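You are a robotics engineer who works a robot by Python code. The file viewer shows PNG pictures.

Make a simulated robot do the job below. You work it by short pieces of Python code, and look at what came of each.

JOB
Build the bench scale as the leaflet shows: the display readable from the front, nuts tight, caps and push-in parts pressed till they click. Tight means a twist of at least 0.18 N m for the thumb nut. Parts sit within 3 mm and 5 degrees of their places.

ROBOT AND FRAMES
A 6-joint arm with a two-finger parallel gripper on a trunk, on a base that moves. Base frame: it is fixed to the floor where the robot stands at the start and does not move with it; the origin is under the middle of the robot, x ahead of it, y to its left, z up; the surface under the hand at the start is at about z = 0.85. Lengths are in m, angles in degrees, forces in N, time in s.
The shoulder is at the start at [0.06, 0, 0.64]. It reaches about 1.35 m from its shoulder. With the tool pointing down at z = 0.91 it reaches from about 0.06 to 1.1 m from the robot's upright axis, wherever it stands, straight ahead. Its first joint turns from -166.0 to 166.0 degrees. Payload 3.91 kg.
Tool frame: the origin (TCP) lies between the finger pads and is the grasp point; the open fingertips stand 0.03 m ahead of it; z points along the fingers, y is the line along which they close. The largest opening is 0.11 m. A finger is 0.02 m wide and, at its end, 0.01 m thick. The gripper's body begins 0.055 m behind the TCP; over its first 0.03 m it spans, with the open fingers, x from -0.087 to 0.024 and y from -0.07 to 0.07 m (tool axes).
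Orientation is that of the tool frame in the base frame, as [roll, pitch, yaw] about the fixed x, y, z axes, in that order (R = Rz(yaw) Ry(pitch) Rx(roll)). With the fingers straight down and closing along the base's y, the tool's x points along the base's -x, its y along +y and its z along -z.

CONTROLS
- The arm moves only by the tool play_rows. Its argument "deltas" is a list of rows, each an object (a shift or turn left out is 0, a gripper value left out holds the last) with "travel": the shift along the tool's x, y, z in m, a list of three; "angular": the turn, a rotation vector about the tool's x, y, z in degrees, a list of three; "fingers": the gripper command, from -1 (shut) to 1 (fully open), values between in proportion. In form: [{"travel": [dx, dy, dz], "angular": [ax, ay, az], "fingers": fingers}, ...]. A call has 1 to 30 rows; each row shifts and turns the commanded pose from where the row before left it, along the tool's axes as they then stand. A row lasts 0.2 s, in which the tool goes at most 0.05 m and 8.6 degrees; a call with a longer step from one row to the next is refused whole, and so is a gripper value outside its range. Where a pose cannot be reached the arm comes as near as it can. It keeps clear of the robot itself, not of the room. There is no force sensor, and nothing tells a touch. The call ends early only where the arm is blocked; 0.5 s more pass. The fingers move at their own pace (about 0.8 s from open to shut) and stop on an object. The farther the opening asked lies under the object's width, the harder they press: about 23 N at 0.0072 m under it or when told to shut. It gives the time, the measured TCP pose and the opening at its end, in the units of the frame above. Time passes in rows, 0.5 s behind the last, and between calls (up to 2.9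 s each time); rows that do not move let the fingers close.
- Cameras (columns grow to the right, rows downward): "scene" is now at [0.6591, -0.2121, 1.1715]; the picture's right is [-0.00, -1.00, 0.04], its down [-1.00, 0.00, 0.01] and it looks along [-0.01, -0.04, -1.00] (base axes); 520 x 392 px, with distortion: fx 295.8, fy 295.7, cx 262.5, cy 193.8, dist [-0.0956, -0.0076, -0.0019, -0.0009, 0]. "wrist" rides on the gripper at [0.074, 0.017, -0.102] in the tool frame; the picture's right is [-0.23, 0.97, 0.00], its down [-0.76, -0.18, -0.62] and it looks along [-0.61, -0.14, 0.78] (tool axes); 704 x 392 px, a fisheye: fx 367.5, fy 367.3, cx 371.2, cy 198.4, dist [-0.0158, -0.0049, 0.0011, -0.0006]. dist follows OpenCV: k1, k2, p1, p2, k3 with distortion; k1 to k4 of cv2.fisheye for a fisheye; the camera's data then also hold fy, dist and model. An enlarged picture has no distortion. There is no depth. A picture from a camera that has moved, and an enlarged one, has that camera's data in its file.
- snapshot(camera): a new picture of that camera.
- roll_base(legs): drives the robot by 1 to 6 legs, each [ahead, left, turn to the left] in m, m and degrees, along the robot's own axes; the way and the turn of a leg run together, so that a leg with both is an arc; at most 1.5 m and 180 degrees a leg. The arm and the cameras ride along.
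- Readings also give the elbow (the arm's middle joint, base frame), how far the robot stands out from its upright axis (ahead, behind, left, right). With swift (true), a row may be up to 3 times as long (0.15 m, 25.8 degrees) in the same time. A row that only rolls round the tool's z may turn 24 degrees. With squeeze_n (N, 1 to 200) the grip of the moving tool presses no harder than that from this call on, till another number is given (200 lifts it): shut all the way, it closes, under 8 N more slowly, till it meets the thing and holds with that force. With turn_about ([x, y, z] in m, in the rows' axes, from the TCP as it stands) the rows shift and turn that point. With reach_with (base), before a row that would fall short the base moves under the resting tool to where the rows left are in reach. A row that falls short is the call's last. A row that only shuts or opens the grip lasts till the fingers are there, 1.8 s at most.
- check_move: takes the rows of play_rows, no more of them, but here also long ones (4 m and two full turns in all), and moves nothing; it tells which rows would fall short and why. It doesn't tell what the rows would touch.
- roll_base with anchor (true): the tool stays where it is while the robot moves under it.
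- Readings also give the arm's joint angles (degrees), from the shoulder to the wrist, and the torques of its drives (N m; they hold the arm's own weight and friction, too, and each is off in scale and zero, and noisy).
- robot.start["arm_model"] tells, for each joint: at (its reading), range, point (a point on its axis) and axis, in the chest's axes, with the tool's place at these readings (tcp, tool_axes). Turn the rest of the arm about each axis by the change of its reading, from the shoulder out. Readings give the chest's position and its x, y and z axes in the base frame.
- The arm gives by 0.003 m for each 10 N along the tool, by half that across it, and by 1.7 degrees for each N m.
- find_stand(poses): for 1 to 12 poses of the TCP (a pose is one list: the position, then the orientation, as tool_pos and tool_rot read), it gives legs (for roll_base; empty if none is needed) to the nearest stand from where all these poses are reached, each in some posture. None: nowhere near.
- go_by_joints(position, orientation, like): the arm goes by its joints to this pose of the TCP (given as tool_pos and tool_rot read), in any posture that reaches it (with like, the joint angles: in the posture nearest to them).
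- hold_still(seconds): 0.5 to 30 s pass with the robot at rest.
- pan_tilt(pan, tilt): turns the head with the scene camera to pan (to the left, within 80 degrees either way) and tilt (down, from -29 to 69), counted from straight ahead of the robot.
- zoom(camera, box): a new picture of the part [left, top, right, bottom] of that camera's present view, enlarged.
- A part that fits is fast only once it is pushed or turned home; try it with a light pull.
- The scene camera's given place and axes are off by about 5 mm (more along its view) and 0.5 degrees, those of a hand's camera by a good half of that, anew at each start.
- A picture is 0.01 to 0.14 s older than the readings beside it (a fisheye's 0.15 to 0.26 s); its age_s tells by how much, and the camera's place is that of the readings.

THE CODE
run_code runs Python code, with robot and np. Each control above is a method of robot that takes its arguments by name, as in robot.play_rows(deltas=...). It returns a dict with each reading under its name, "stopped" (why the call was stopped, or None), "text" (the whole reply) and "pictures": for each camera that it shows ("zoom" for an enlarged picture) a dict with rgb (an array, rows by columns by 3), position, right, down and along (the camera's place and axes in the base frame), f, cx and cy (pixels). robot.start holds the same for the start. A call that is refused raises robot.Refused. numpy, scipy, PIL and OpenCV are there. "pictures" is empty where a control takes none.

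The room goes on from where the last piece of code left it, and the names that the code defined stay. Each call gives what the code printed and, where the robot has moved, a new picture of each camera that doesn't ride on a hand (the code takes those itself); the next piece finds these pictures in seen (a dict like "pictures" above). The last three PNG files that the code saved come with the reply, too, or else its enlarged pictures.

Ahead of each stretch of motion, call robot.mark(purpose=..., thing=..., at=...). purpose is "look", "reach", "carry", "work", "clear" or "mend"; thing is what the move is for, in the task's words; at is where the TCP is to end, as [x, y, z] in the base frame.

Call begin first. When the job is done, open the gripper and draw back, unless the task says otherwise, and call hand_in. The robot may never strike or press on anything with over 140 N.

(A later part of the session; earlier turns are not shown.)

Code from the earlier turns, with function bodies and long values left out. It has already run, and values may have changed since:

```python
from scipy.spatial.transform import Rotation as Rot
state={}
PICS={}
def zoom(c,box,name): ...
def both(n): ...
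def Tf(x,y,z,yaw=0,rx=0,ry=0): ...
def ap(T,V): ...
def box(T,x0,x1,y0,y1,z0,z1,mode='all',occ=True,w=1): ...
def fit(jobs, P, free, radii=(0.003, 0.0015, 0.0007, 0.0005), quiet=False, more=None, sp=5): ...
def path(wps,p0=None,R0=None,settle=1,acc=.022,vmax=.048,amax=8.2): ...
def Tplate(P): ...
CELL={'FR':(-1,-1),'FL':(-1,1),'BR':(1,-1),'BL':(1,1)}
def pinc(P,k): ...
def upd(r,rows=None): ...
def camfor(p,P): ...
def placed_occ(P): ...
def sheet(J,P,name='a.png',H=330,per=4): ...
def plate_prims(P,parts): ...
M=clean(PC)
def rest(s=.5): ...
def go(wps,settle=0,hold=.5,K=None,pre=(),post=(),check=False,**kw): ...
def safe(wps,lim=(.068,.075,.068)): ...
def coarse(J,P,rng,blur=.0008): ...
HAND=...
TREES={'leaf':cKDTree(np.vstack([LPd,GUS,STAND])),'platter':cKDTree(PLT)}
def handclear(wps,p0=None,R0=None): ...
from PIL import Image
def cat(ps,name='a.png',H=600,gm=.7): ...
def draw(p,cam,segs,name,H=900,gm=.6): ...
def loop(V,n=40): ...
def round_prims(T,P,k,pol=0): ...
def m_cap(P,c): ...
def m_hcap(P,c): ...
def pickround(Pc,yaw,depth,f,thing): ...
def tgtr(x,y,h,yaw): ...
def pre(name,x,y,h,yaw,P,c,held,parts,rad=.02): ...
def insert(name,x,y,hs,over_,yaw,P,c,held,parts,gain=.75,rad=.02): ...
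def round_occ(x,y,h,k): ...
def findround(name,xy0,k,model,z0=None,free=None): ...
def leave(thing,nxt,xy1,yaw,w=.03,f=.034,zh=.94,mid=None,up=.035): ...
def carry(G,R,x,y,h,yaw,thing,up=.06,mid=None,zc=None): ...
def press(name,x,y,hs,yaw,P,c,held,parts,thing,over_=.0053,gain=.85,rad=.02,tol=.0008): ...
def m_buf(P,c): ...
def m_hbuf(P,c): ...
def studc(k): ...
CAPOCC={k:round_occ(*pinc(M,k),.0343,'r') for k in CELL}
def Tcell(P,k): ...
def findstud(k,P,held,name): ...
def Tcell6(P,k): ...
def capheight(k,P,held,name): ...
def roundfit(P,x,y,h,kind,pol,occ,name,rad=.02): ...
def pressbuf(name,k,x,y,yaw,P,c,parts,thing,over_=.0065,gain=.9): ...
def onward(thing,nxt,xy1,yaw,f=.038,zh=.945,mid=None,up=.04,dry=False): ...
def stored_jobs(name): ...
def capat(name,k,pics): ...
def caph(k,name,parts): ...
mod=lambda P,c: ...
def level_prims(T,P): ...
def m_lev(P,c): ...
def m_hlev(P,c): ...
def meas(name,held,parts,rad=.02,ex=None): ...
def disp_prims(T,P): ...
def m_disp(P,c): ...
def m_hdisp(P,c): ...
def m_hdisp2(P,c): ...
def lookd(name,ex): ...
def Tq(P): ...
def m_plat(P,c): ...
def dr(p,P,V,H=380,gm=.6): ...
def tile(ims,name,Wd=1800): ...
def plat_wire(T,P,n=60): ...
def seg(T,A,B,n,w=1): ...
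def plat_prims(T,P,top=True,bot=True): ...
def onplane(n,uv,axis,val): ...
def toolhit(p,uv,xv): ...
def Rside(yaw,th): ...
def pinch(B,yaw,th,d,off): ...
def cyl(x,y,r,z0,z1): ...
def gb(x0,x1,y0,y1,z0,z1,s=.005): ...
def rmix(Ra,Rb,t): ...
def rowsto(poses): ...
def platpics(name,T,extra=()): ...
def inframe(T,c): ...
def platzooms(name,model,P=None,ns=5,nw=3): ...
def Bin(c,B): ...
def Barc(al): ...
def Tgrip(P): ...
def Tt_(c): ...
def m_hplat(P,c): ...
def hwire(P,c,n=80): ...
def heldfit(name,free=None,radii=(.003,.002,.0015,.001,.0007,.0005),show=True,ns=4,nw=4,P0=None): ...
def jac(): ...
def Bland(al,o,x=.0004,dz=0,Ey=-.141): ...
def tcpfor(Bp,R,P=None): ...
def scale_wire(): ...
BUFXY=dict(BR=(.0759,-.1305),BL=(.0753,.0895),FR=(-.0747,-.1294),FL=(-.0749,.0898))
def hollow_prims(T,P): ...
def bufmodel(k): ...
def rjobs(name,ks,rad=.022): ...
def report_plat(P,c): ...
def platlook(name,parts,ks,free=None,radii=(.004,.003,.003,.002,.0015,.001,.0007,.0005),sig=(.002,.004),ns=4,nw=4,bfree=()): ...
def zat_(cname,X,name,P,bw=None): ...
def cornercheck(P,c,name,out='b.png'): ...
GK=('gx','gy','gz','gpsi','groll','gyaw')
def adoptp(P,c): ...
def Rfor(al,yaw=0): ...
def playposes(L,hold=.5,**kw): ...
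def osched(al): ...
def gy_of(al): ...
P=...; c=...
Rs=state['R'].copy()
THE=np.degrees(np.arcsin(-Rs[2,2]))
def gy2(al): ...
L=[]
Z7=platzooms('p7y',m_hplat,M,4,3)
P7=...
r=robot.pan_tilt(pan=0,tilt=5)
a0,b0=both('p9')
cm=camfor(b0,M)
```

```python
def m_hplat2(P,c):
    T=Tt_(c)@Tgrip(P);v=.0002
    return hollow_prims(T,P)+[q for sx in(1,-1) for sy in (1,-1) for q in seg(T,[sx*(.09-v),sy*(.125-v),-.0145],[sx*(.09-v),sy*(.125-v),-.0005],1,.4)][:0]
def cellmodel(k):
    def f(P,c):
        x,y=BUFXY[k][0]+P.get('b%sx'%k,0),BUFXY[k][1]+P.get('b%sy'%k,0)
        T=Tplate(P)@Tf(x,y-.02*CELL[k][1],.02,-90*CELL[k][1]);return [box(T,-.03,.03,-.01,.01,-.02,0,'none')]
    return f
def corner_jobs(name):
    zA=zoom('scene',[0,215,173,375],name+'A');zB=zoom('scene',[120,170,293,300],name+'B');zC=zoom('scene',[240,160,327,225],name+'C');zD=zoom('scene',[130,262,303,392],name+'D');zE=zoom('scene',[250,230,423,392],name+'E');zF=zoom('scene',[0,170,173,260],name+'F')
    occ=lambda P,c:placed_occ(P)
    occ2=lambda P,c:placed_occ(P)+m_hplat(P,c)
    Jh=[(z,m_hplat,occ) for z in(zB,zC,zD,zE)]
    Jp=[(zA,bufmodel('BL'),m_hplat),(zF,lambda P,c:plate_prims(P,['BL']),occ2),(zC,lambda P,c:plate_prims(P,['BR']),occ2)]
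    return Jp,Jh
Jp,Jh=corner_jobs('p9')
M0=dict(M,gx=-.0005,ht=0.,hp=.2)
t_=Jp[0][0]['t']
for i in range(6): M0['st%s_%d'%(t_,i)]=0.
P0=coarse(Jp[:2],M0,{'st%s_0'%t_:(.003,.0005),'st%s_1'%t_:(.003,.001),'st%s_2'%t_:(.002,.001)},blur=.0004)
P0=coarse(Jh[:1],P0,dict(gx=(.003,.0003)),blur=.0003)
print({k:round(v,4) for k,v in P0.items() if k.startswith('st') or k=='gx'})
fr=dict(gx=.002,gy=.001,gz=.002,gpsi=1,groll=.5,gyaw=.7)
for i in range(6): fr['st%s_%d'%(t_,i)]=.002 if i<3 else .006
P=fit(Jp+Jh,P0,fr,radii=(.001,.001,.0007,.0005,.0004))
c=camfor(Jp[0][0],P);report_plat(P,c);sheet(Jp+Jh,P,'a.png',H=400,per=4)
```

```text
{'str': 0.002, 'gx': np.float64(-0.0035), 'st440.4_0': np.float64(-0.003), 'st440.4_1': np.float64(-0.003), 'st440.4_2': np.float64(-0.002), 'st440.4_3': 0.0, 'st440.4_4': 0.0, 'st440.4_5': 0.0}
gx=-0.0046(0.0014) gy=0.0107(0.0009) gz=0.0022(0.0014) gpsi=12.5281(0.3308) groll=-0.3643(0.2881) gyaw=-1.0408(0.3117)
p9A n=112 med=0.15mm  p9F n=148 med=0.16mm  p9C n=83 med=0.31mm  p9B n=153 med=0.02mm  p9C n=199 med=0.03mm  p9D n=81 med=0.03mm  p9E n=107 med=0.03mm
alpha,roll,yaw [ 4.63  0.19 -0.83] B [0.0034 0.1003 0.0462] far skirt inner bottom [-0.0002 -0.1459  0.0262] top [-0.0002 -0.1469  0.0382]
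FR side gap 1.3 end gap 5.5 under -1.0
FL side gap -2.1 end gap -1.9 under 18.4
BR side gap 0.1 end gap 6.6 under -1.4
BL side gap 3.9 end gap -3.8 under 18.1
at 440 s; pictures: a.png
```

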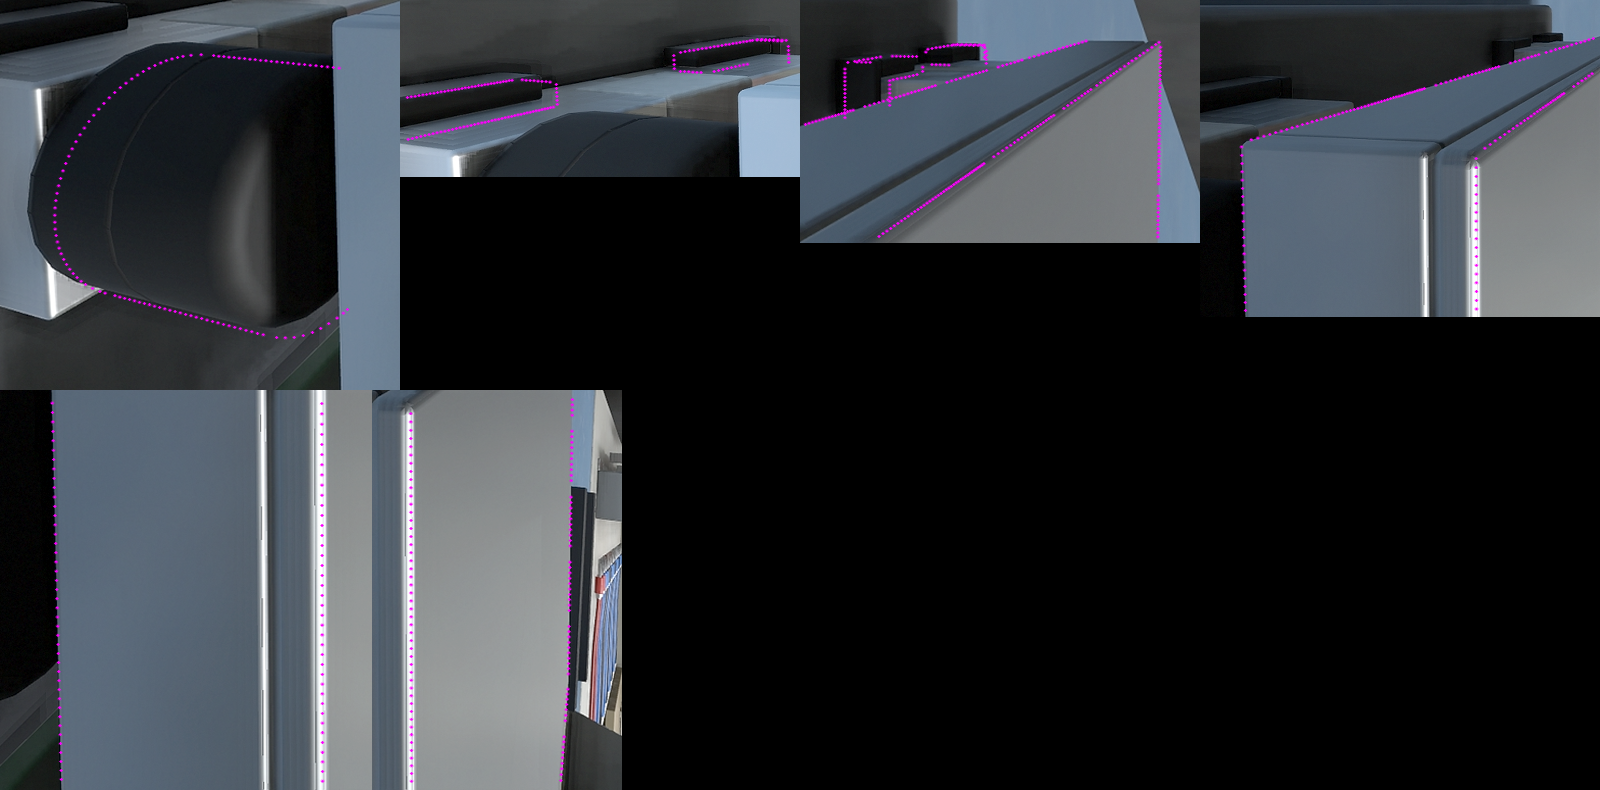

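```python
def m_cellBL(P,c):
    x,y=BUFXY['BL'];T=Tplate(P)@Tf(x,y-.02,.02,0);v=.0002
    return seg(T,[.01-v,.03-v,-v],[-.01+v,.03-v,-v],1)+seg(T,[.01-v,.03-v,-v],[.01-v,.009,-v],1)+seg(T,[.01-v,-.009,-v],[.01-v,-.03,-v],1)+seg(T,[-.01+v,.03-v,-.001],[-.01+v,.03-v,-.012],1)
def corner_fit(Jp,Jh,st0,g0,show=True):
    t_=Jp[0][0]['t'];P0=dict(M,**g0)
    for i in range(6): P0['st%s_%d'%(t_,i)]=st0[i] if i<len(st0) else 0.
    fr={'st%s_%d'%(t_,i):(.002 if i<3 else .006) for i in range(6)}
    Jq=Jp+[(Jp[0][0],m_cellBL,lambda P,c:bufmodel('BL')(P,c)+CAPOCC['BL'](P)+m_hplat(P,c))]
    P1=fit(Jq,P0,fr,radii=(.0015,.001,.001,.0007,.0005,.0004))
    P2=fit(Jh,P1,dict(gx=.002,gy=.001,gz=.002,gpsi=1,groll=.5,gyaw=.7),radii=(.001,.001,.0007,.0005,.0004))
    c=camfor(Jp[0][0],P2);print({k[-1]:round(v,4) for k,v in P2.items() if k.startswith('st%s'%t_)});report_plat(P2,c)
    if show: sheet(Jq+Jh,P2,'a.png',H=400,per=4)
    return P2,c
P,c=corner_fit(Jp,Jh,(-.0012,0,.0014),dict(gx=-.003,gy=.0112,gz=.004,gyaw=-.9,ht=0.,hp=.2))
```

```text
p9A n=117 med=0.15mm  p9F n=148 med=0.16mm  p9C n=89 med=0.29mm  p9A n=69 med=0.19mm
gx=-0.0038(0.0001) gy=0.0118(0.0003) gz=0.0030(0.0006) gpsi=13.1110(0.1344) groll=-0.2111(0.1632) gyaw=-0.9990(0.0895)
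p9B n=149 med=0.03mm  p9C n=207 med=0.07mm  p9D n=79 med=0.03mm  p9E n=107 med=0.11mm
{'0': np.float64(-0.0012), '1': np.float64(0.0), '2': np.float64(0.0014), '3': np.float64(0.0), '4': np.float64(0.0), '5': np.float64(0.0)}
alpha,roll,yaw [ 3.98  0.35 -0.63] B [0.0035 0.1005 0.0468] far skirt inner bottom [ 0.0007 -0.1458  0.0297] top [ 0.0008 -0.1467  0.0417]
FR side gap 0.3 end gap 5.3 under 2.6
FL side gap -2.3 end gap -1.9 under 19.4
BR side gap 1.1 end gap 5.9 under 1.7
BL side gap 4.1 end gap -3.3 under 18.5
at 440 s; pictures: a.png
```

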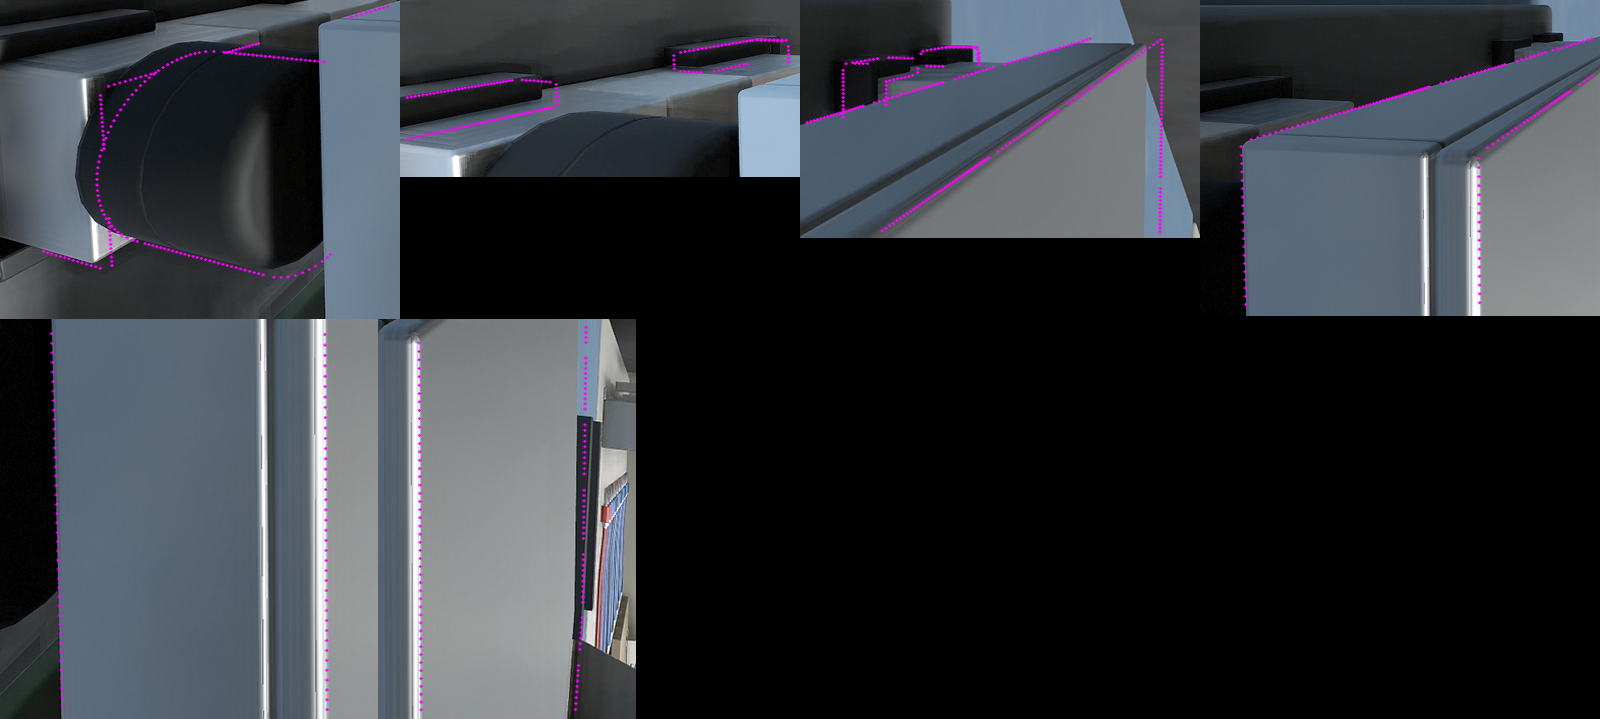

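```python
DK=['D%d'%i for i in range(6)]
def Dm(P):
    C0=ap(Tplate(M),np.array([[.075,.09,.03]]))[0];T=np.eye(4);Rp_=Tplate(M)[:3,:3]
    T[:3,:3]=Rot.from_rotvec(Rp_@[P[k] for k in DK[3:]]).as_matrix();T[:3,3]=C0-T[:3,:3]@C0+Rp_@[P[k] for k in DK[:3]];return T
def wrapD(f):
    def g_(P,c):
        T=Dm(P);return [dict({k:v for k,v in q.items() if k in('E','occ','w','pol')},V=ap(T,q['V'])) for q in f(P,c)]
    return g_
def corner_jobs(name,old=None):
    if old: zA,zB,zC,zD,zE,zF=[PICS[name+k] for k in 'ABCDEF']
    else: zA=zoom('scene',[0,215,173,375],name+'A');zB=zoom('scene',[120,170,293,300],name+'B');zC=zoom('scene',[240,160,327,225],name+'C');zD=zoom('scene',[130,262,303,392],name+'D');zE=zoom('scene',[250,230,423,392],name+'E');zF=zoom('scene',[0,170,173,260],name+'F')
    occ=wrapD(lambda P,c:placed_occ(P));occ2=lambda P,c:occ(P,c)+m_hplat(P,c)
    Jh=[(z,m_hplat,occ) for z in(zB,zC,zD,zE)]
    Jp=[(zA,wrapD(bufmodel('BL')),m_hplat),(zF,wrapD(lambda P,c:plate_prims(P,['BL'])),occ2),(zC,wrapD(lambda P,c:plate_prims(P,['BR'])),occ2),(zA,wrapD(m_cellBL),lambda P,c:wrapD(bufmodel('BL'))(P,c)+m_hplat(P,c))]
    return Jp,Jh
def report_T(T):
    e=Rot.from_matrix(T[:3,:3]).as_euler('xyz',degrees=True);Bp=ap(T,np.array([[0,.125,-.015]]))[0];print('alpha,roll,yaw',e.round(2),'B',Bp.round(4),'centre',T[:3,3].round(4));Ti=np.linalg.inv(T)
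    for k in CELL:
        x,y=BUFXY[k];sx,sy=np.sign(x),CELL[k][1];q=ap(Ti,np.array([[x+sx*.011,y,.0399],[x,y+sy*.011,.0399]]))
        print(k,'side %.1f'%((.087-abs(q[0,0]))*1e3),'end %.1f'%((.122-abs(q[1,1]))*1e3),'under %.1f'%((-.003-q[1,2])*1e3),end=' | ')
    print()
def corner_fit(Jp,Jh,D0,g0,rp=(.0012,.001,.0007,.0005,.0004),rh=(.001,.0007,.0005,.0004)):
    P0=dict(M,**g0);P0.update(dict(zip(DK,D0)))
    P1=fit(Jp,P0,{k:(.002 if i<3 else .006) for i,k in enumerate(DK)},radii=rp)
    P2=fit(Jh,P1,dict(gx=.002,gy=.001,gz=.002,gpsi=1,groll=.5,gyaw=.7),radii=rh)
    c=camfor(Jp[0][0],P2);T=np.linalg.inv(Dm(P2)@Tplate(M))@Tt_(c)@Tgrip(P2);report_T(T)
    sheet(Jp+Jh,P2,'a.png',H=400,per=4);return P2,T
Jp,Jh=corner_jobs('p9',True)
P,T9=corner_fit(Jp,Jh,(.0012,0,-.0014,0,0,0),dict(gx=-.0036,gy=.0112,gz=.003,gpsi=12.6,gyaw=-.95,groll=-.3))
```

```text
D0=0.0012(0.0001) D1=0.0008(0.0001) D2=-0.0013(0.0002) D3=-0.0005(0.0012) D4=0.0015(0.0040) D5=-0.0035(0.0006)
p9A n=121 med=0.19mm  p9F n=138 med=0.12mm  p9C n=81 med=0.08mm  p9A n=61 med=0.07mm
gx=-0.0036(0.0002) gy=0.0113(0.0002) gz=0.0036(0.0006) gpsi=12.5359(0.0666) groll=-0.3956(0.0859) gyaw=-1.0654(0.1110)
p9B n=156 med=0.05mm  p9C n=210 med=0.03mm  p9D n=83 med=0.02mm  p9E n=108 med=0.04mm
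alpha,roll,yaw [ 4.58  0.11 -0.55] B [0.0033 0.0986 0.047 ] centre [ 0.0021 -0.0272  0.0519]
FR side 0.2 end 7.4 under 0.0 | FL side -2.1 end -3.9 under 19.3 | BR side 1.2 end 7.8 under -0.2 | BL side 3.9 end -5.0 under 19.1 |
at 440 s; pictures: a.png
```

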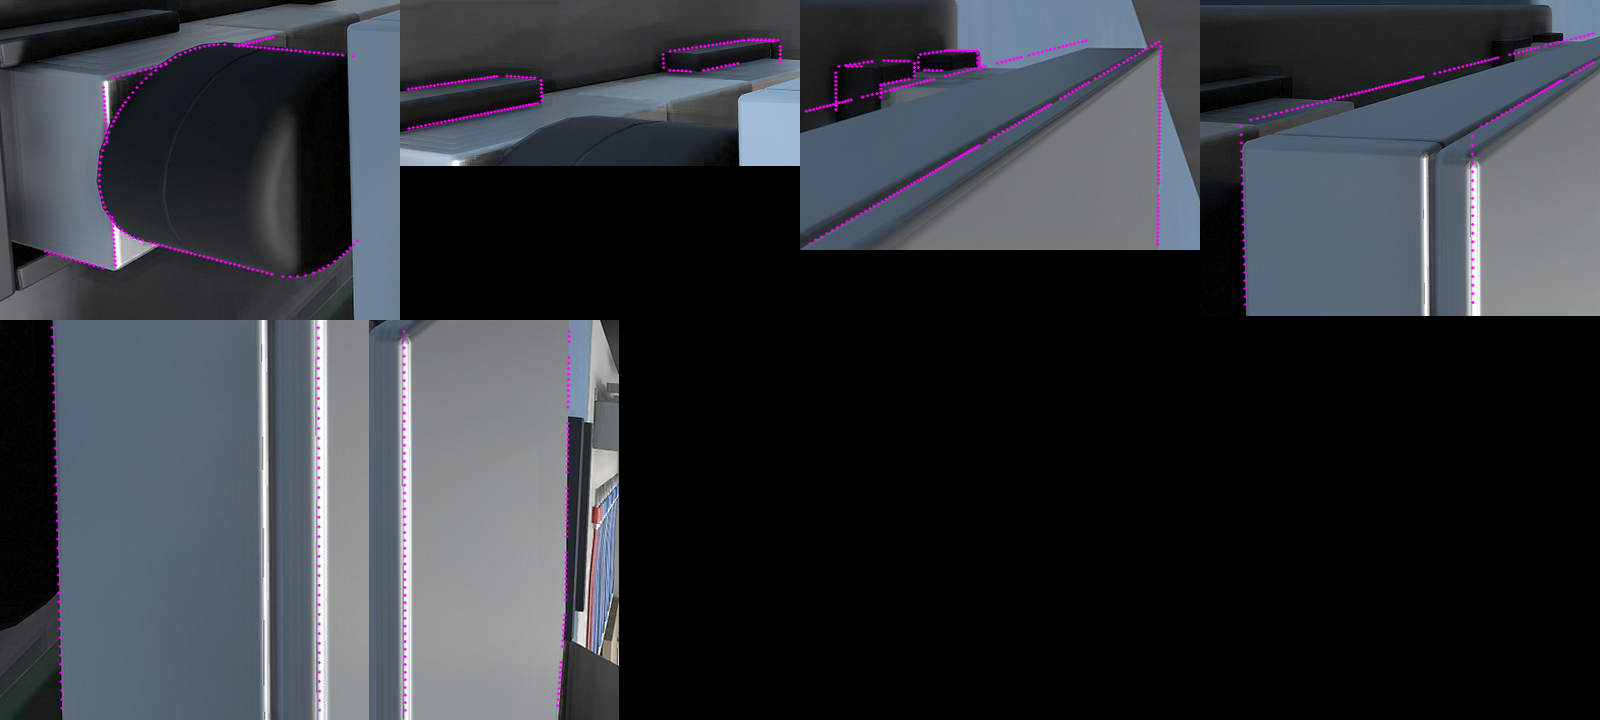

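```python
P,T9=corner_fit(Jp,Jh,[P[k] for k in DK],dict(gx=-.0023,gy=.0113,gz=.0036,gpsi=12.55,gyaw=-.6,groll=-.3),rp=(.0005,.0004),rh=(.0005,.0004,.0003))
```

```text
D0=0.0012(0.0001) D1=0.0009(0.0001) D2=-0.0012(0.0002) D3=-0.0002(0.0012) D4=0.0026(0.0040) D5=-0.0037(0.0006)
p9A n=121 med=0.16mm  p9F n=138 med=0.13mm  p9C n=86 med=0.08mm  p9A n=67 med=0.10mm
gx=-0.0023(0.0001) gy=0.0113(0.0002) gz=0.0039(0.0005) gpsi=12.5417(0.0631) groll=-0.3504(0.0839) gyaw=-0.8199(0.1151)
p9B n=155 med=0.06mm  p9C n=202 med=0.05mm  p9D n=82 med=0.02mm  p9E n=106 med=0.03mm
alpha,roll,yaw [ 4.56  0.01 -0.29] B [0.0019 0.0982 0.0467] centre [ 0.0012 -0.0276  0.0518]
FR side 0.6 end 8.2 under -0.2 | FL side -0.7 end -4.7 under 19.0 | BR side 0.8 end 7.9 under -0.2 | BL side 2.5 end -5.1 under 19.0 |
at 440 s; pictures: a.png
```

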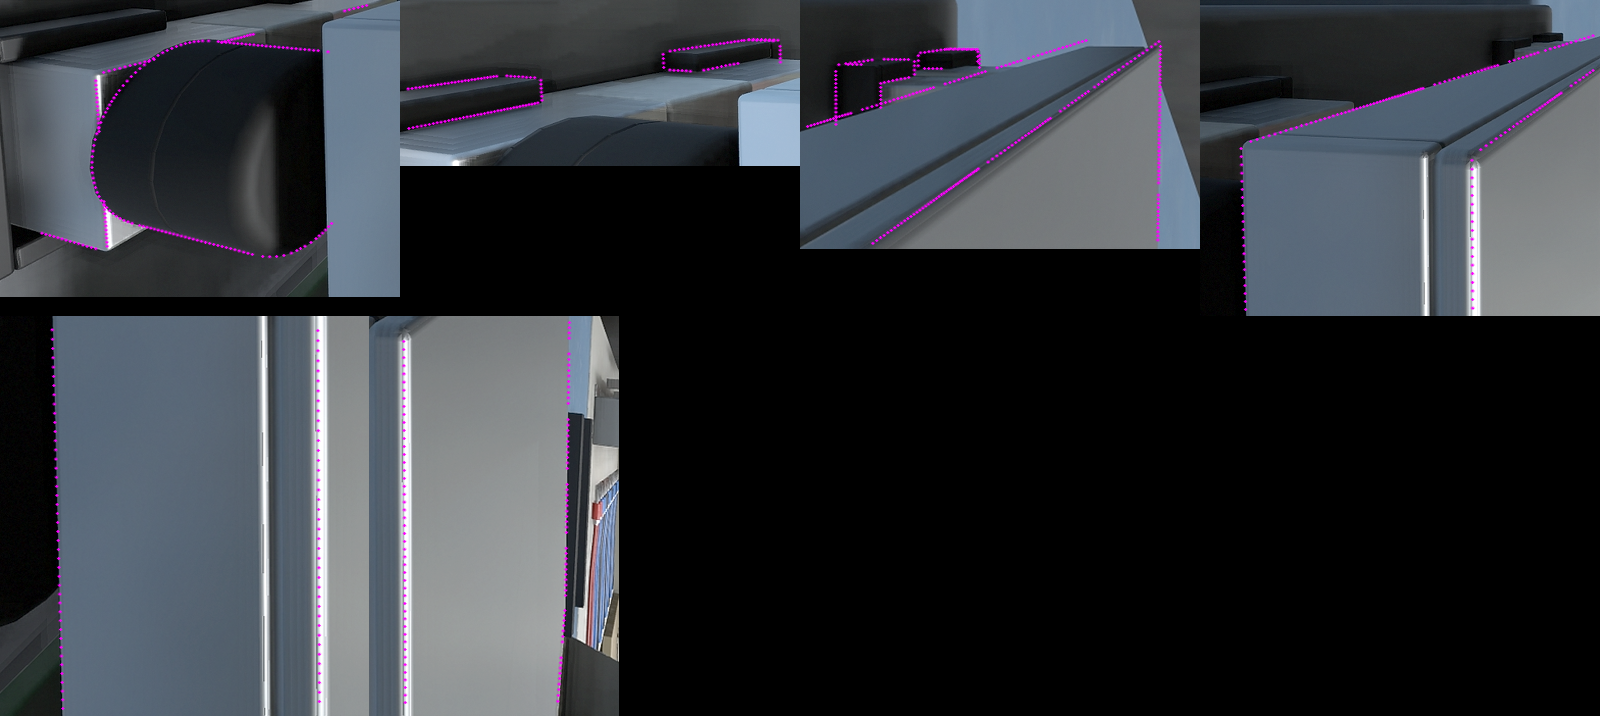

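```python
Rp_=Tplate(M)[:3,:3];pz=state['p'].copy()
for k in GK: M[k]=float(P[k])
robot.mark(purpose='carry',thing='platter',at=[float(v) for v in pz+Rp_@[-.0016,.0066,-.003]])
go([dict(p=pz+Rp_@[-.0016,.0066,-.003],v=.003)],K=0)
Jp,Jh=corner_jobs('pA')
Dprev=[P[k] for k in DK]
P,TA=corner_fit(Jp,Jh,Dprev,dict(gx=-.0023,gy=.0115,gz=.004,gpsi=13.2,gyaw=-.75,groll=-.3),rp=(.0012,.001,.0007,.0005,.0004),rh=(.0007,.0005,.0004,.0003))
```

```text
t 442.2 rows 3 cmd [0.7531 0.0014 0.9145] yaw 5.4 read-cmd mm [1.4 1.6 0.7] deg [ 0.51 -0.12 -0.03] w 0.0207 q [-10.5, 3.7, 0.0, 118.0, -72.1, 85.7, 32.0] tq [-1.15, -24.63, -0.15, -18.56, -0.56, 0.71, 0.11]
D0=0.0012(0.0001) D1=0.0008(0.0002) D2=-0.0013(0.0003) D3=-0.0005(0.0014) D4=0.0047(0.0041) D5=-0.0035(0.0007)
pAA n=87 med=0.15mm  pAF n=170 med=0.14mm  pAC n=86 med=0.10mm  pAA n=55 med=0.10mm
gx=-0.0033(0.0001) gy=0.0110(0.0002) gz=0.0029(0.0008) gpsi=13.2754(0.0638) groll=-0.4191(0.0665) gyaw=-1.0102(0.0517)
pAB n=156 med=0.02mm  pAC n=209 med=0.02mm  pAD n=79 med=0.02mm  pAE n=107 med=0.03mm
alpha,roll,yaw [ 3.85 -0.12 -0.5 ] B [0.0013 0.1059 0.0443] centre [ 0.0002 -0.0198  0.0508]
FR side 2.1 end 0.3 under -0.4 | FL side -0.0 end 3.0 under 15.8 | BR side -0.7 end 0.5 under -0.1 | BL side 1.8 end 2.0 under 16.2 |
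at 442 s; pictures: scene, a.png
```

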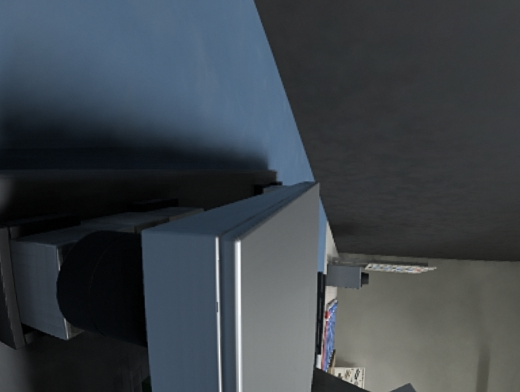

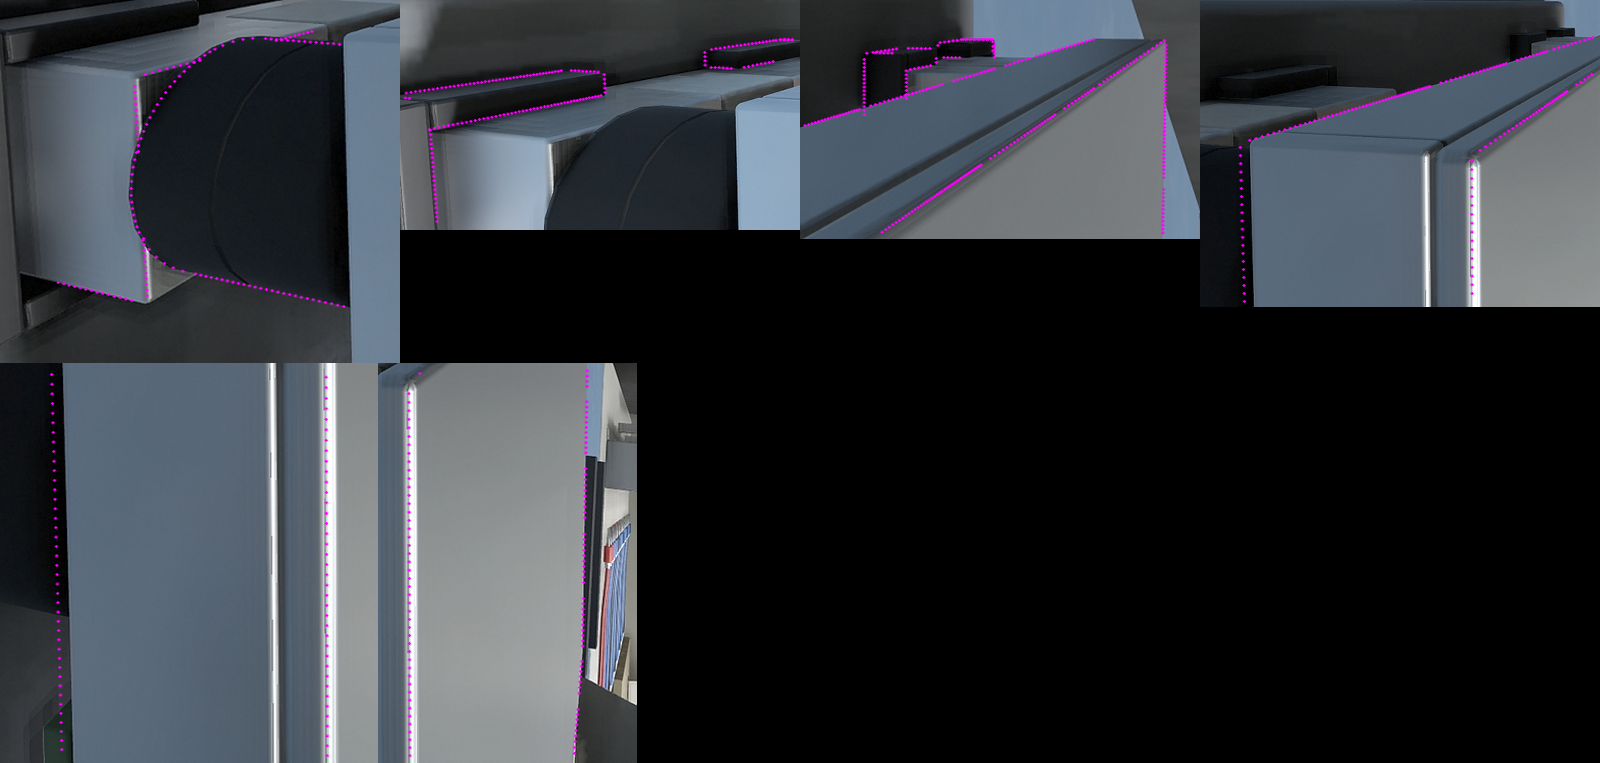

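```python
P,TA=corner_fit(Jp,Jh,[P[k] for k in DK],dict(gx=-.0029,gy=.0109,gz=.0046,gpsi=13.28,gyaw=-.95,groll=-.4),rp=(.0005,.0004),rh=(.0007,.0005,.0004,.0003))
```

```text
D0=0.0013(0.0001) D1=0.0008(0.0002) D2=-0.0013(0.0003) D3=-0.0003(0.0014) D4=0.0058(0.0041) D5=-0.0036(0.0007)
pAA n=86 med=0.16mm  pAF n=170 med=0.13mm  pAC n=85 med=0.10mm  pAA n=55 med=0.10mm
gx=-0.0033(0.0001) gy=0.0107(0.0002) gz=0.0035(0.0005) gpsi=13.2275(0.0620) groll=-0.4157(0.0662) gyaw=-1.0301(0.0519)
pAB n=152 med=0.02mm  pAC n=210 med=0.02mm  pAD n=80 med=0.03mm  pAE n=107 med=0.08mm
alpha,roll,yaw [ 3.88 -0.17 -0.51] B [0.0013 0.1052 0.0442] centre [ 0.0001 -0.0206  0.0507]
FR side 2.1 end 1.1 under -0.6 | FL side -0.0 end 2.3 under 15.8 | BR side -0.7 end 1.3 under -0.1 | BL side 1.8 end 1.3 under 16.3 |
at 442 s; pictures: a.png
```

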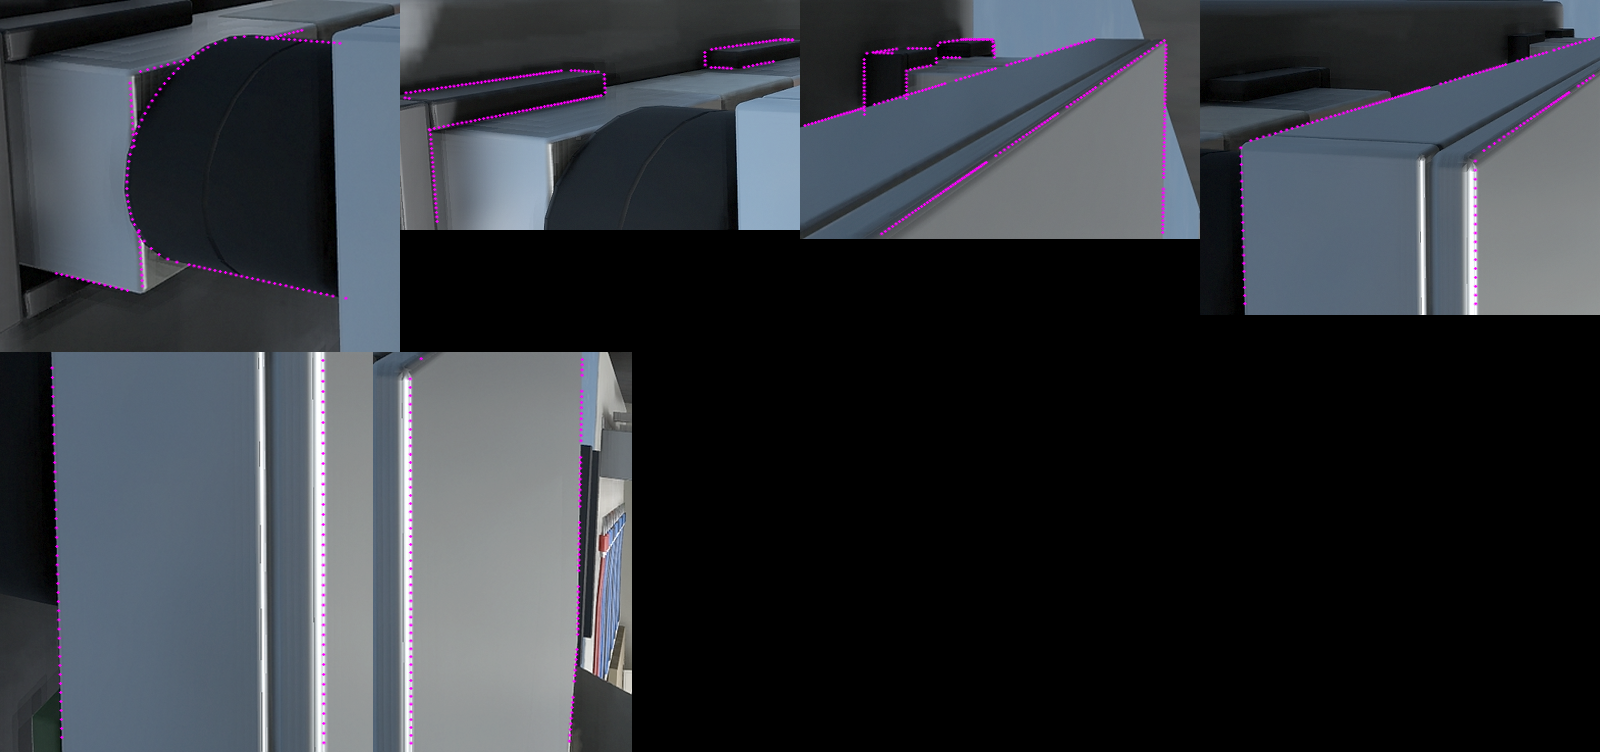

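```python
for k in GK: M[k]=float(P[k])
pz=state['p'].copy()
robot.mark(purpose='carry',thing='platter',at=[float(v) for v in pz+Rp_@[-.0009,.0005,-.0095]])
go([dict(p=pz+Rp_@[-.0009,.0003,-.001],v=.002,r=0),dict(p=pz+Rp_@[-.0009,.0006,-.0095],v=.003)],K=0)
Jp,Jh=corner_jobs('pB')
P,TB=corner_fit(Jp,Jh,[P[k] for k in DK],dict(gx=-.0033,gy=.0113,gz=.0045,gpsi=15.5,gyaw=-.9,groll=-.4),rp=(.0012,.001,.0007,.0005,.0004),rh=(.001,.0007,.0005,.0004,.0003))
```

```text
t 444.1 rows 4 cmd [0.7522 0.0019 0.905 ] yaw 5.4 read-cmd mm [-0.2  1.2  1.4] deg [ 0.12 -0.15 -0.23] w 0.0222 q [-10.7, 4.1, 0.0, 118.8, -72.3, 85.7, 33.3] tq [-1.37, -24.87, 0.57, -18.5, -0.84, 0.39, 0.07]
D0=0.0012(0.0001) D1=0.0006(0.0002) D2=-0.0016(0.0003) D3=-0.0018(0.0013) D4=0.0070(0.0049) D5=-0.0029(0.0006)
pBA n=54 med=0.10mm  pBF n=185 med=0.17mm  pBC n=78 med=0.09mm  pBA n=47 med=0.09mm
gx=-0.0030(0.0002) gy=0.0118(0.0002) gz=0.0047(0.0006) gpsi=15.7640(0.0920) groll=-0.2323(0.1331) gyaw=-0.8785(0.0766)
pBB n=164 med=0.06mm  pBC n=185 med=0.10mm  pBD n=85 med=0.01mm  pBE n=109 med=0.03mm
alpha,roll,yaw [ 1.43 -0.11 -0.36] B [0.0002 0.1051 0.0335] centre [-0.0006 -0.0202  0.0454]
FR side 2.6 end 1.2 under -0.7 | FL side 1.0 end 1.6 under 5.4 | BR side -1.2 end 1.1 under -0.4 | BL side 0.8 end 1.0 under 5.7 |
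at 444 s; pictures: scene, a.png
```

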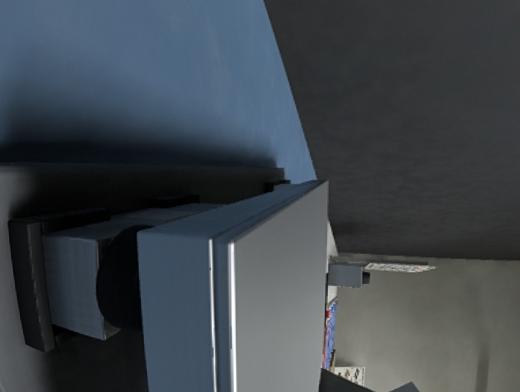

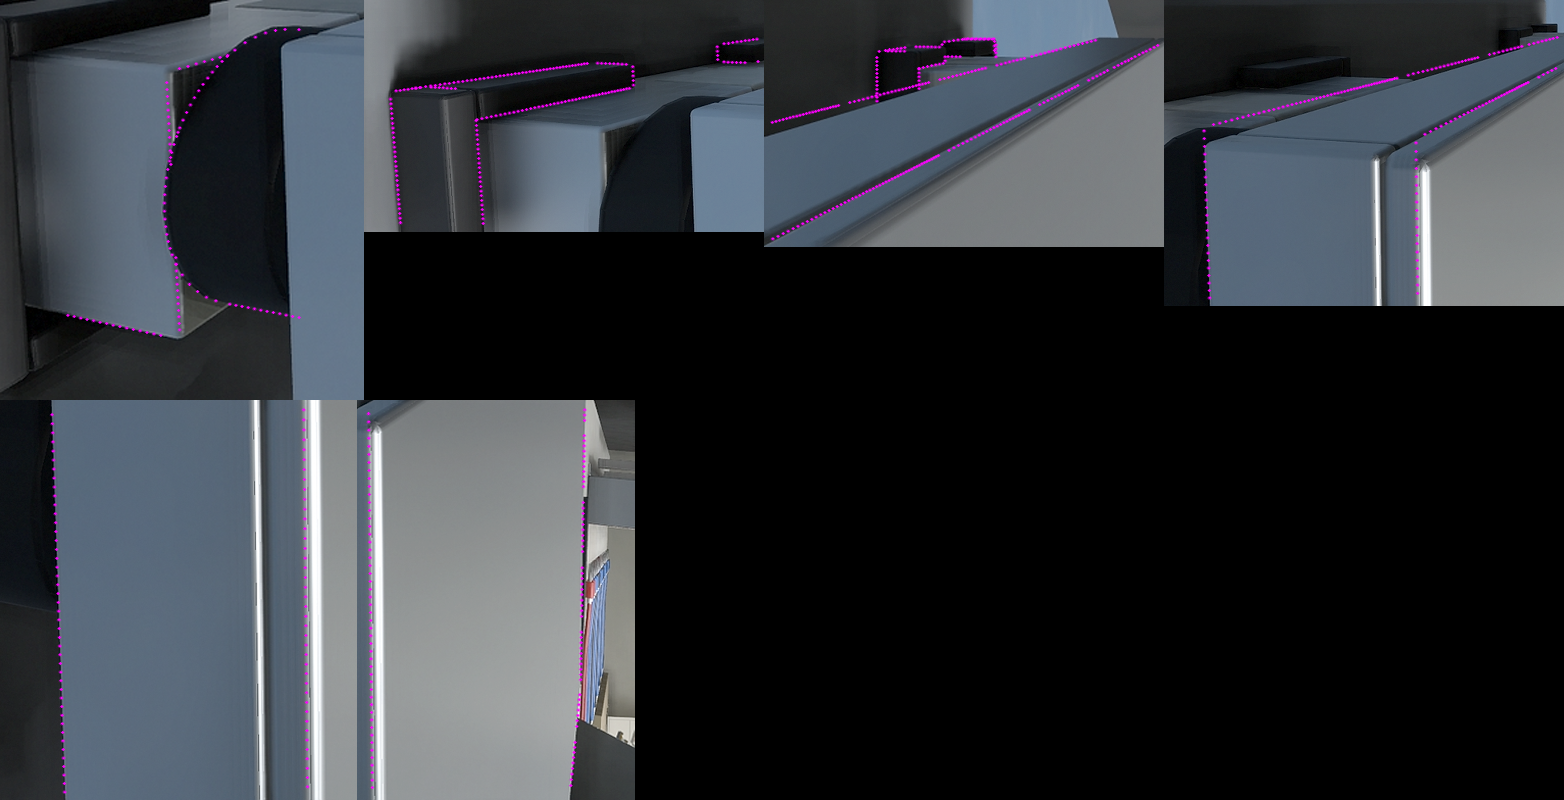

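```python
for k in GK: M[k]=float(P[k])
pz=state['p'].copy();Rs=state['R'].copy()
robot.mark(purpose='carry',thing='platter',at=[float(v) for v in pz+Rp_@[0,-.0015,0]])
playposes([(pz+Rp_@[0,-.0005*i,0],Rs,w) for i,w in zip((1,2,3),(.0265,.0315,.037))])
Jp,Jh=corner_jobs('pC')
a0,b0=both('pC');cat([b0,a0],'b.png',H=520,gm=.5)
P,TC=corner_fit(Jp,Jh,[P[k] for k in DK],dict(gx=-.0022,gy=.0155,gz=.004,gpsi=17.7,gyaw=-.8,groll=-.3),rp=(.002,.0015,.001,.0007,.0005,.0004),rh=(.002,.0015,.001,.0007,.0005,.0004))
```

```text
steps mm [0.5, 0.5, 0.5]
t 446.3 poses cmd [0.7523 0.0004 0.905 ] yaw 5.4 read-cmd mm [0.1 3.9 0.8] deg [ 0.9   0.11 -0.13] w 0.0375 q [-10.6, 4.0, 0.0, 118.7, -71.5, 85.2, 32.8] tq [0.38, -24.78, -0.44, -18.01, -1.26, 0.67, 0.08]
D0=0.0011(0.0002) D1=0.0011(0.0002) D2=-0.0011(0.0003) D3=-0.0001(0.0013) D4=0.0059(0.0052) D5=-0.0027(0.0007)
pCA n=47 med=0.10mm  pCF n=182 med=0.20mm  pCC n=82 med=0.07mm  pCA n=47 med=0.19mm
gx=-0.0023(0.0002) gy=0.0161(0.0005) gz=0.0046(0.0008) gpsi=17.6951(0.1997) groll=0.0860(0.1935) gyaw=-0.4828(0.1133)
pCB n=182 med=0.05mm  pCC n=188 med=0.03mm  pCD n=85 med=0.07mm  pCE n=60 med=0.29mm
alpha,roll,yaw [-0.59  0.14  0.1 ] B [-0.0004  0.1045  0.0291] centre [-0.0001 -0.0203  0.0454]
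FR side 1.2 end 2.1 under 3.9 | FL side 1.4 end 0.7 under 1.4 | BR side 0.2 end 0.7 under 3.6 | BL side 0.4 end 1.3 under 1.1 |
at 446 s; pictures: scene, b.png, a.png
```

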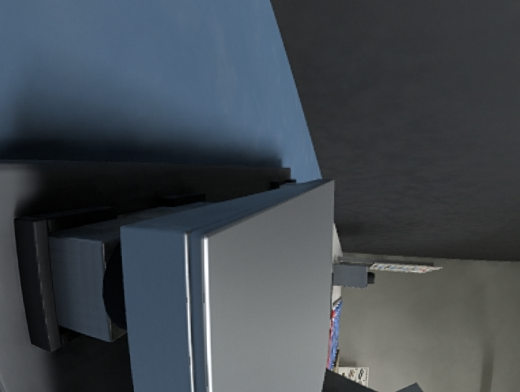

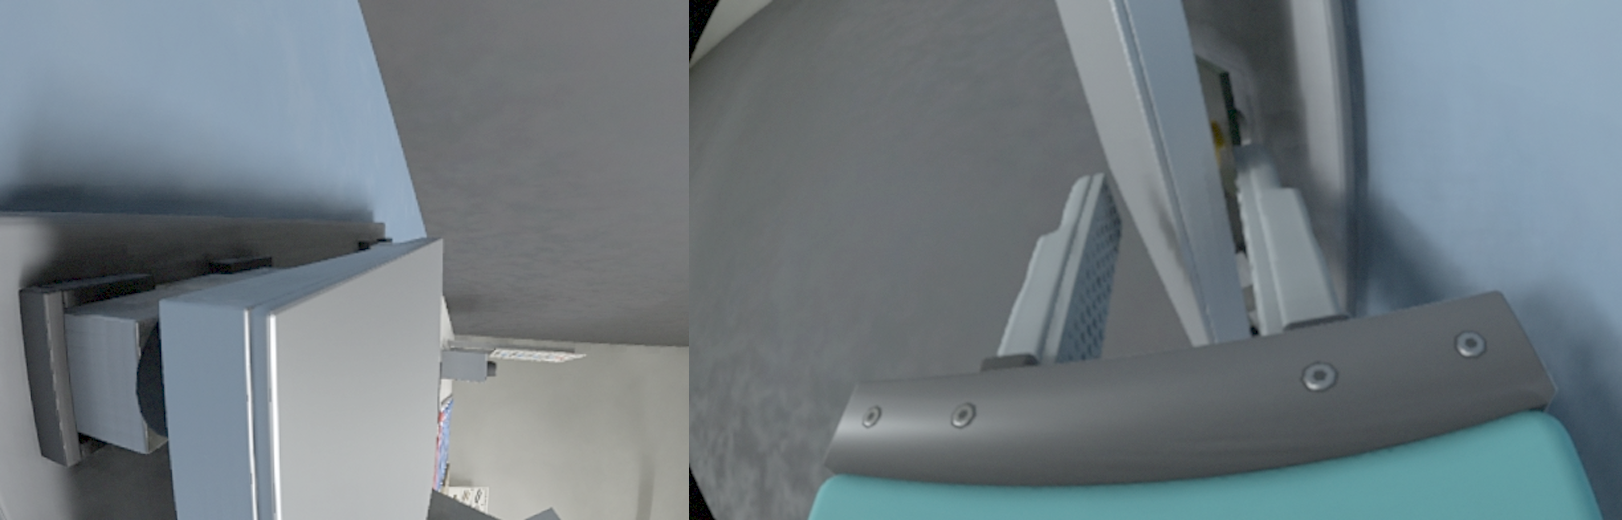

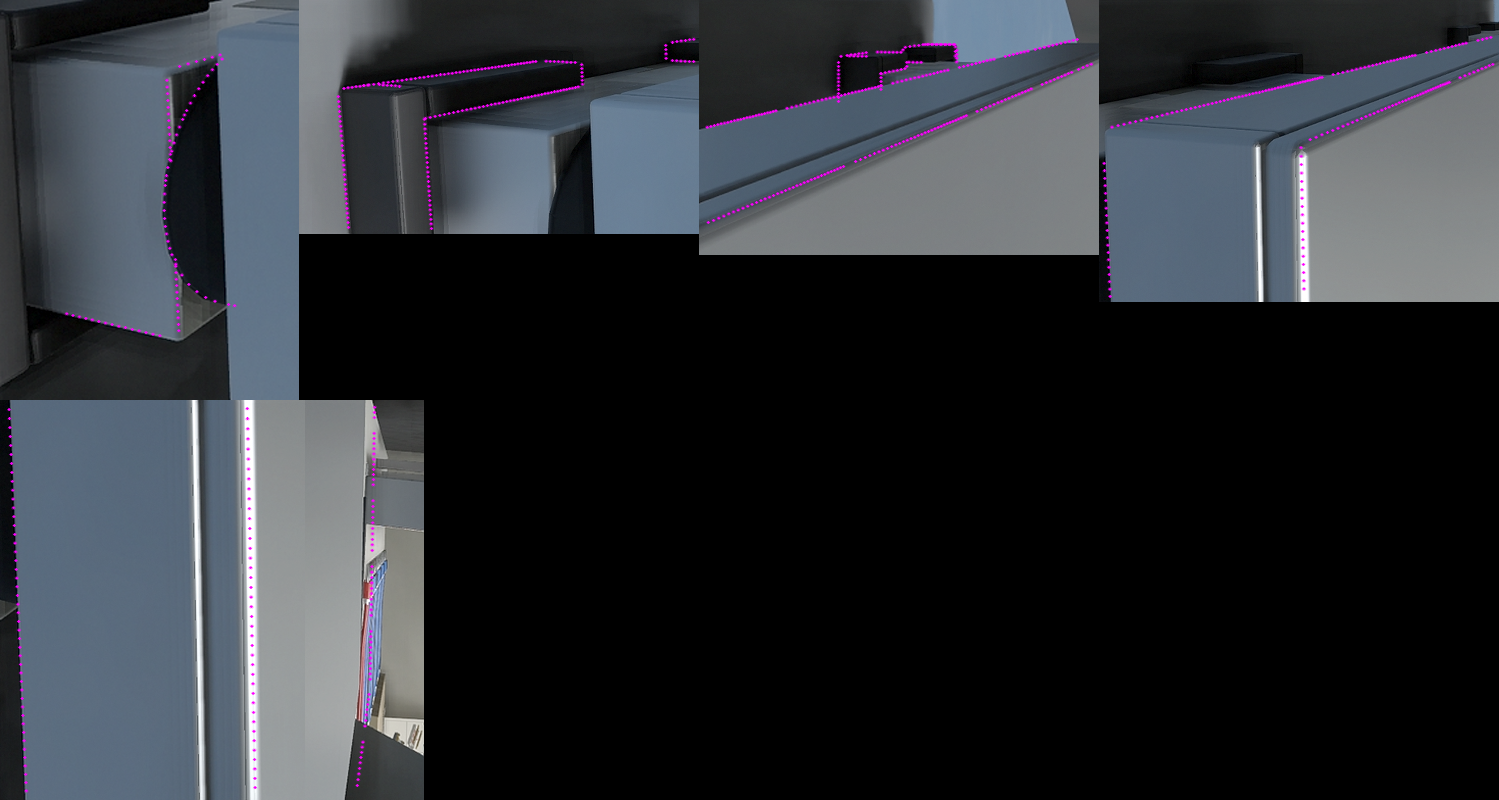

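```python
import inspect
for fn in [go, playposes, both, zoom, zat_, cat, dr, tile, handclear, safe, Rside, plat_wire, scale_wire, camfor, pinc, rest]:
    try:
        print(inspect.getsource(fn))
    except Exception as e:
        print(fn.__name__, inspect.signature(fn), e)
print({k:(np.round(v,4) if isinstance(v,np.ndarray) else v) for k,v in state.items() if k in ('p','R','f')})
print(list(state.keys()))
```

```text
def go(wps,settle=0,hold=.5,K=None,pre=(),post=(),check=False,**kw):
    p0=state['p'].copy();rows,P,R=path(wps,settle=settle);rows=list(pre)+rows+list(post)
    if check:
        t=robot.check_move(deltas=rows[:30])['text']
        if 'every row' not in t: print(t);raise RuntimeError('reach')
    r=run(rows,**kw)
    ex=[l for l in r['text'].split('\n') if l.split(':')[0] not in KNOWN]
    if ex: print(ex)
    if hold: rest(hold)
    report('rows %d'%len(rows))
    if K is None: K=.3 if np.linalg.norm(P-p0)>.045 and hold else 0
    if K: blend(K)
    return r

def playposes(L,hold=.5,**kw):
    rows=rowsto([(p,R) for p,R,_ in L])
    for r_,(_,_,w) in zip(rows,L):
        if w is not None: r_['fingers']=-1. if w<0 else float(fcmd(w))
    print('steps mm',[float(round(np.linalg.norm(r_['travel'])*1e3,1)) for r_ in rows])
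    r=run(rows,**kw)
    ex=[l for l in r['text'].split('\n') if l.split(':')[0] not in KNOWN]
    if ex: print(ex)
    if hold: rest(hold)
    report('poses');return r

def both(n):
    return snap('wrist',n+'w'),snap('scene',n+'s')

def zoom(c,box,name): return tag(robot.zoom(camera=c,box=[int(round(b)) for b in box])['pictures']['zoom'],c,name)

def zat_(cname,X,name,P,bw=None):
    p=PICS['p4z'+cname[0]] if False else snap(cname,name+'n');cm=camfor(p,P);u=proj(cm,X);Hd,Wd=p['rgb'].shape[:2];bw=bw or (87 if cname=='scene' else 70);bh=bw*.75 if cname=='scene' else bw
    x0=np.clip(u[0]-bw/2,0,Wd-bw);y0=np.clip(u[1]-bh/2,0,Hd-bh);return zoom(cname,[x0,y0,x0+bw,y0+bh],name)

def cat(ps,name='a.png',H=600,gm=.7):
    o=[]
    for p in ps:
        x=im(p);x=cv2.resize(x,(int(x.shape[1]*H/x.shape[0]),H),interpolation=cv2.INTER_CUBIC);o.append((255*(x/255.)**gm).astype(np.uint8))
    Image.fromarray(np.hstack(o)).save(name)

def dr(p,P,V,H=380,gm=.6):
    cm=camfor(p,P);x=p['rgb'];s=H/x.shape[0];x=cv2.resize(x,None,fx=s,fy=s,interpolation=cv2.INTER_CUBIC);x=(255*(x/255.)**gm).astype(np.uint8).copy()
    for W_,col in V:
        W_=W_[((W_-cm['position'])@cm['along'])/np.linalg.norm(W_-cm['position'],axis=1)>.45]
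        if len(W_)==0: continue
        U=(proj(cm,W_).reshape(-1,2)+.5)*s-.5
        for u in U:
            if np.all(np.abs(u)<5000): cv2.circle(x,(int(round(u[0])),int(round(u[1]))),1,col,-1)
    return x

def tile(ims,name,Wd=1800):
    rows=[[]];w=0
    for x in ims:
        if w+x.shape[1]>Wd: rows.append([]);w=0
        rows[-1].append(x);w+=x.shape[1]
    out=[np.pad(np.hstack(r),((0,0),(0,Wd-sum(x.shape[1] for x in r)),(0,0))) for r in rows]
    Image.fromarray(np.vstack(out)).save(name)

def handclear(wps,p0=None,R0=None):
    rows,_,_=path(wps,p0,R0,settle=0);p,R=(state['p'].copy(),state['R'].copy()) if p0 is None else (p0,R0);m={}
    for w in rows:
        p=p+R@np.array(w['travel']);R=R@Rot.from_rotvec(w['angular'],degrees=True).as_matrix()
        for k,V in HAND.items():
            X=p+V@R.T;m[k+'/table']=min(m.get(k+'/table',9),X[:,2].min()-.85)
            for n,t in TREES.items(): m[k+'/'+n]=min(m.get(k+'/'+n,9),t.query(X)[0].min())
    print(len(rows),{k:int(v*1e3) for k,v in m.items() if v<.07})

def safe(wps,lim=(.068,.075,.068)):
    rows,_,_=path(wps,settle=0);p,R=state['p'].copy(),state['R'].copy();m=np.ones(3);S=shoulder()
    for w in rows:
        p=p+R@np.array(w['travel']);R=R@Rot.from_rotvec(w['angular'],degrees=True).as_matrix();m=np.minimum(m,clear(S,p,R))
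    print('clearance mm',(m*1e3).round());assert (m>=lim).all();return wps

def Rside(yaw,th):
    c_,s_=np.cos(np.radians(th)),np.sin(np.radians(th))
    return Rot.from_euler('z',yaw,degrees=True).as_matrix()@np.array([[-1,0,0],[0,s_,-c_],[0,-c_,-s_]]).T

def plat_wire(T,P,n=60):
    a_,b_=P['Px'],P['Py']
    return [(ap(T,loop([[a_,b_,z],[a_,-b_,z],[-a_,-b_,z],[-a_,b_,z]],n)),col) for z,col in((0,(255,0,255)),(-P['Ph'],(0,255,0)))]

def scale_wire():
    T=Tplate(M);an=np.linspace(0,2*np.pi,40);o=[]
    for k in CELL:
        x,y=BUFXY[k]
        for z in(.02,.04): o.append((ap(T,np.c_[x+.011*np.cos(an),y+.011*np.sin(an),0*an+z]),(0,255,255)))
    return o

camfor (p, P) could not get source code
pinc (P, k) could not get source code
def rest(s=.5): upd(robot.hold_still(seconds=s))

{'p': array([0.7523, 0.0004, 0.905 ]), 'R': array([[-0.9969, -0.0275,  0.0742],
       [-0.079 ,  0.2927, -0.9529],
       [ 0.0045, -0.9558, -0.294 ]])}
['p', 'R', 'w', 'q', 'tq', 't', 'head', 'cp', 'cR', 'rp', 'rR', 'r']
at 446 s; pictures: none, as the robot has not moved
```

```python
w,s=both('fin0')
T=Tplate(M)
Tp=T@np.array([[1,0,0,0],[0,1,0,-.02],[0,0,1,.043],[0,0,0,1.]])
try:
    PP=dict(M);PP.update(Px=.09,Py=.125,Ph=.015)
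    V=plat_wire(Tp,PP)
except Exception as e:
    print(e);V=[]
tile([dr(w,M,V,H=480),dr(s,M,V,H=480)],'a.png')
cat([w,s],'b.png',H=520)
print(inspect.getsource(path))
print(HAND.keys(),TREES.keys())
print(np.linalg.inv(T)@np.r_[state['p'],1])
print(s['position'],w['position'])
```

```text
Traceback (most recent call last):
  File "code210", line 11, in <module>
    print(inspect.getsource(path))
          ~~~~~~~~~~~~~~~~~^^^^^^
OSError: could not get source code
at 446 s; pictures: a.png, b.png
```

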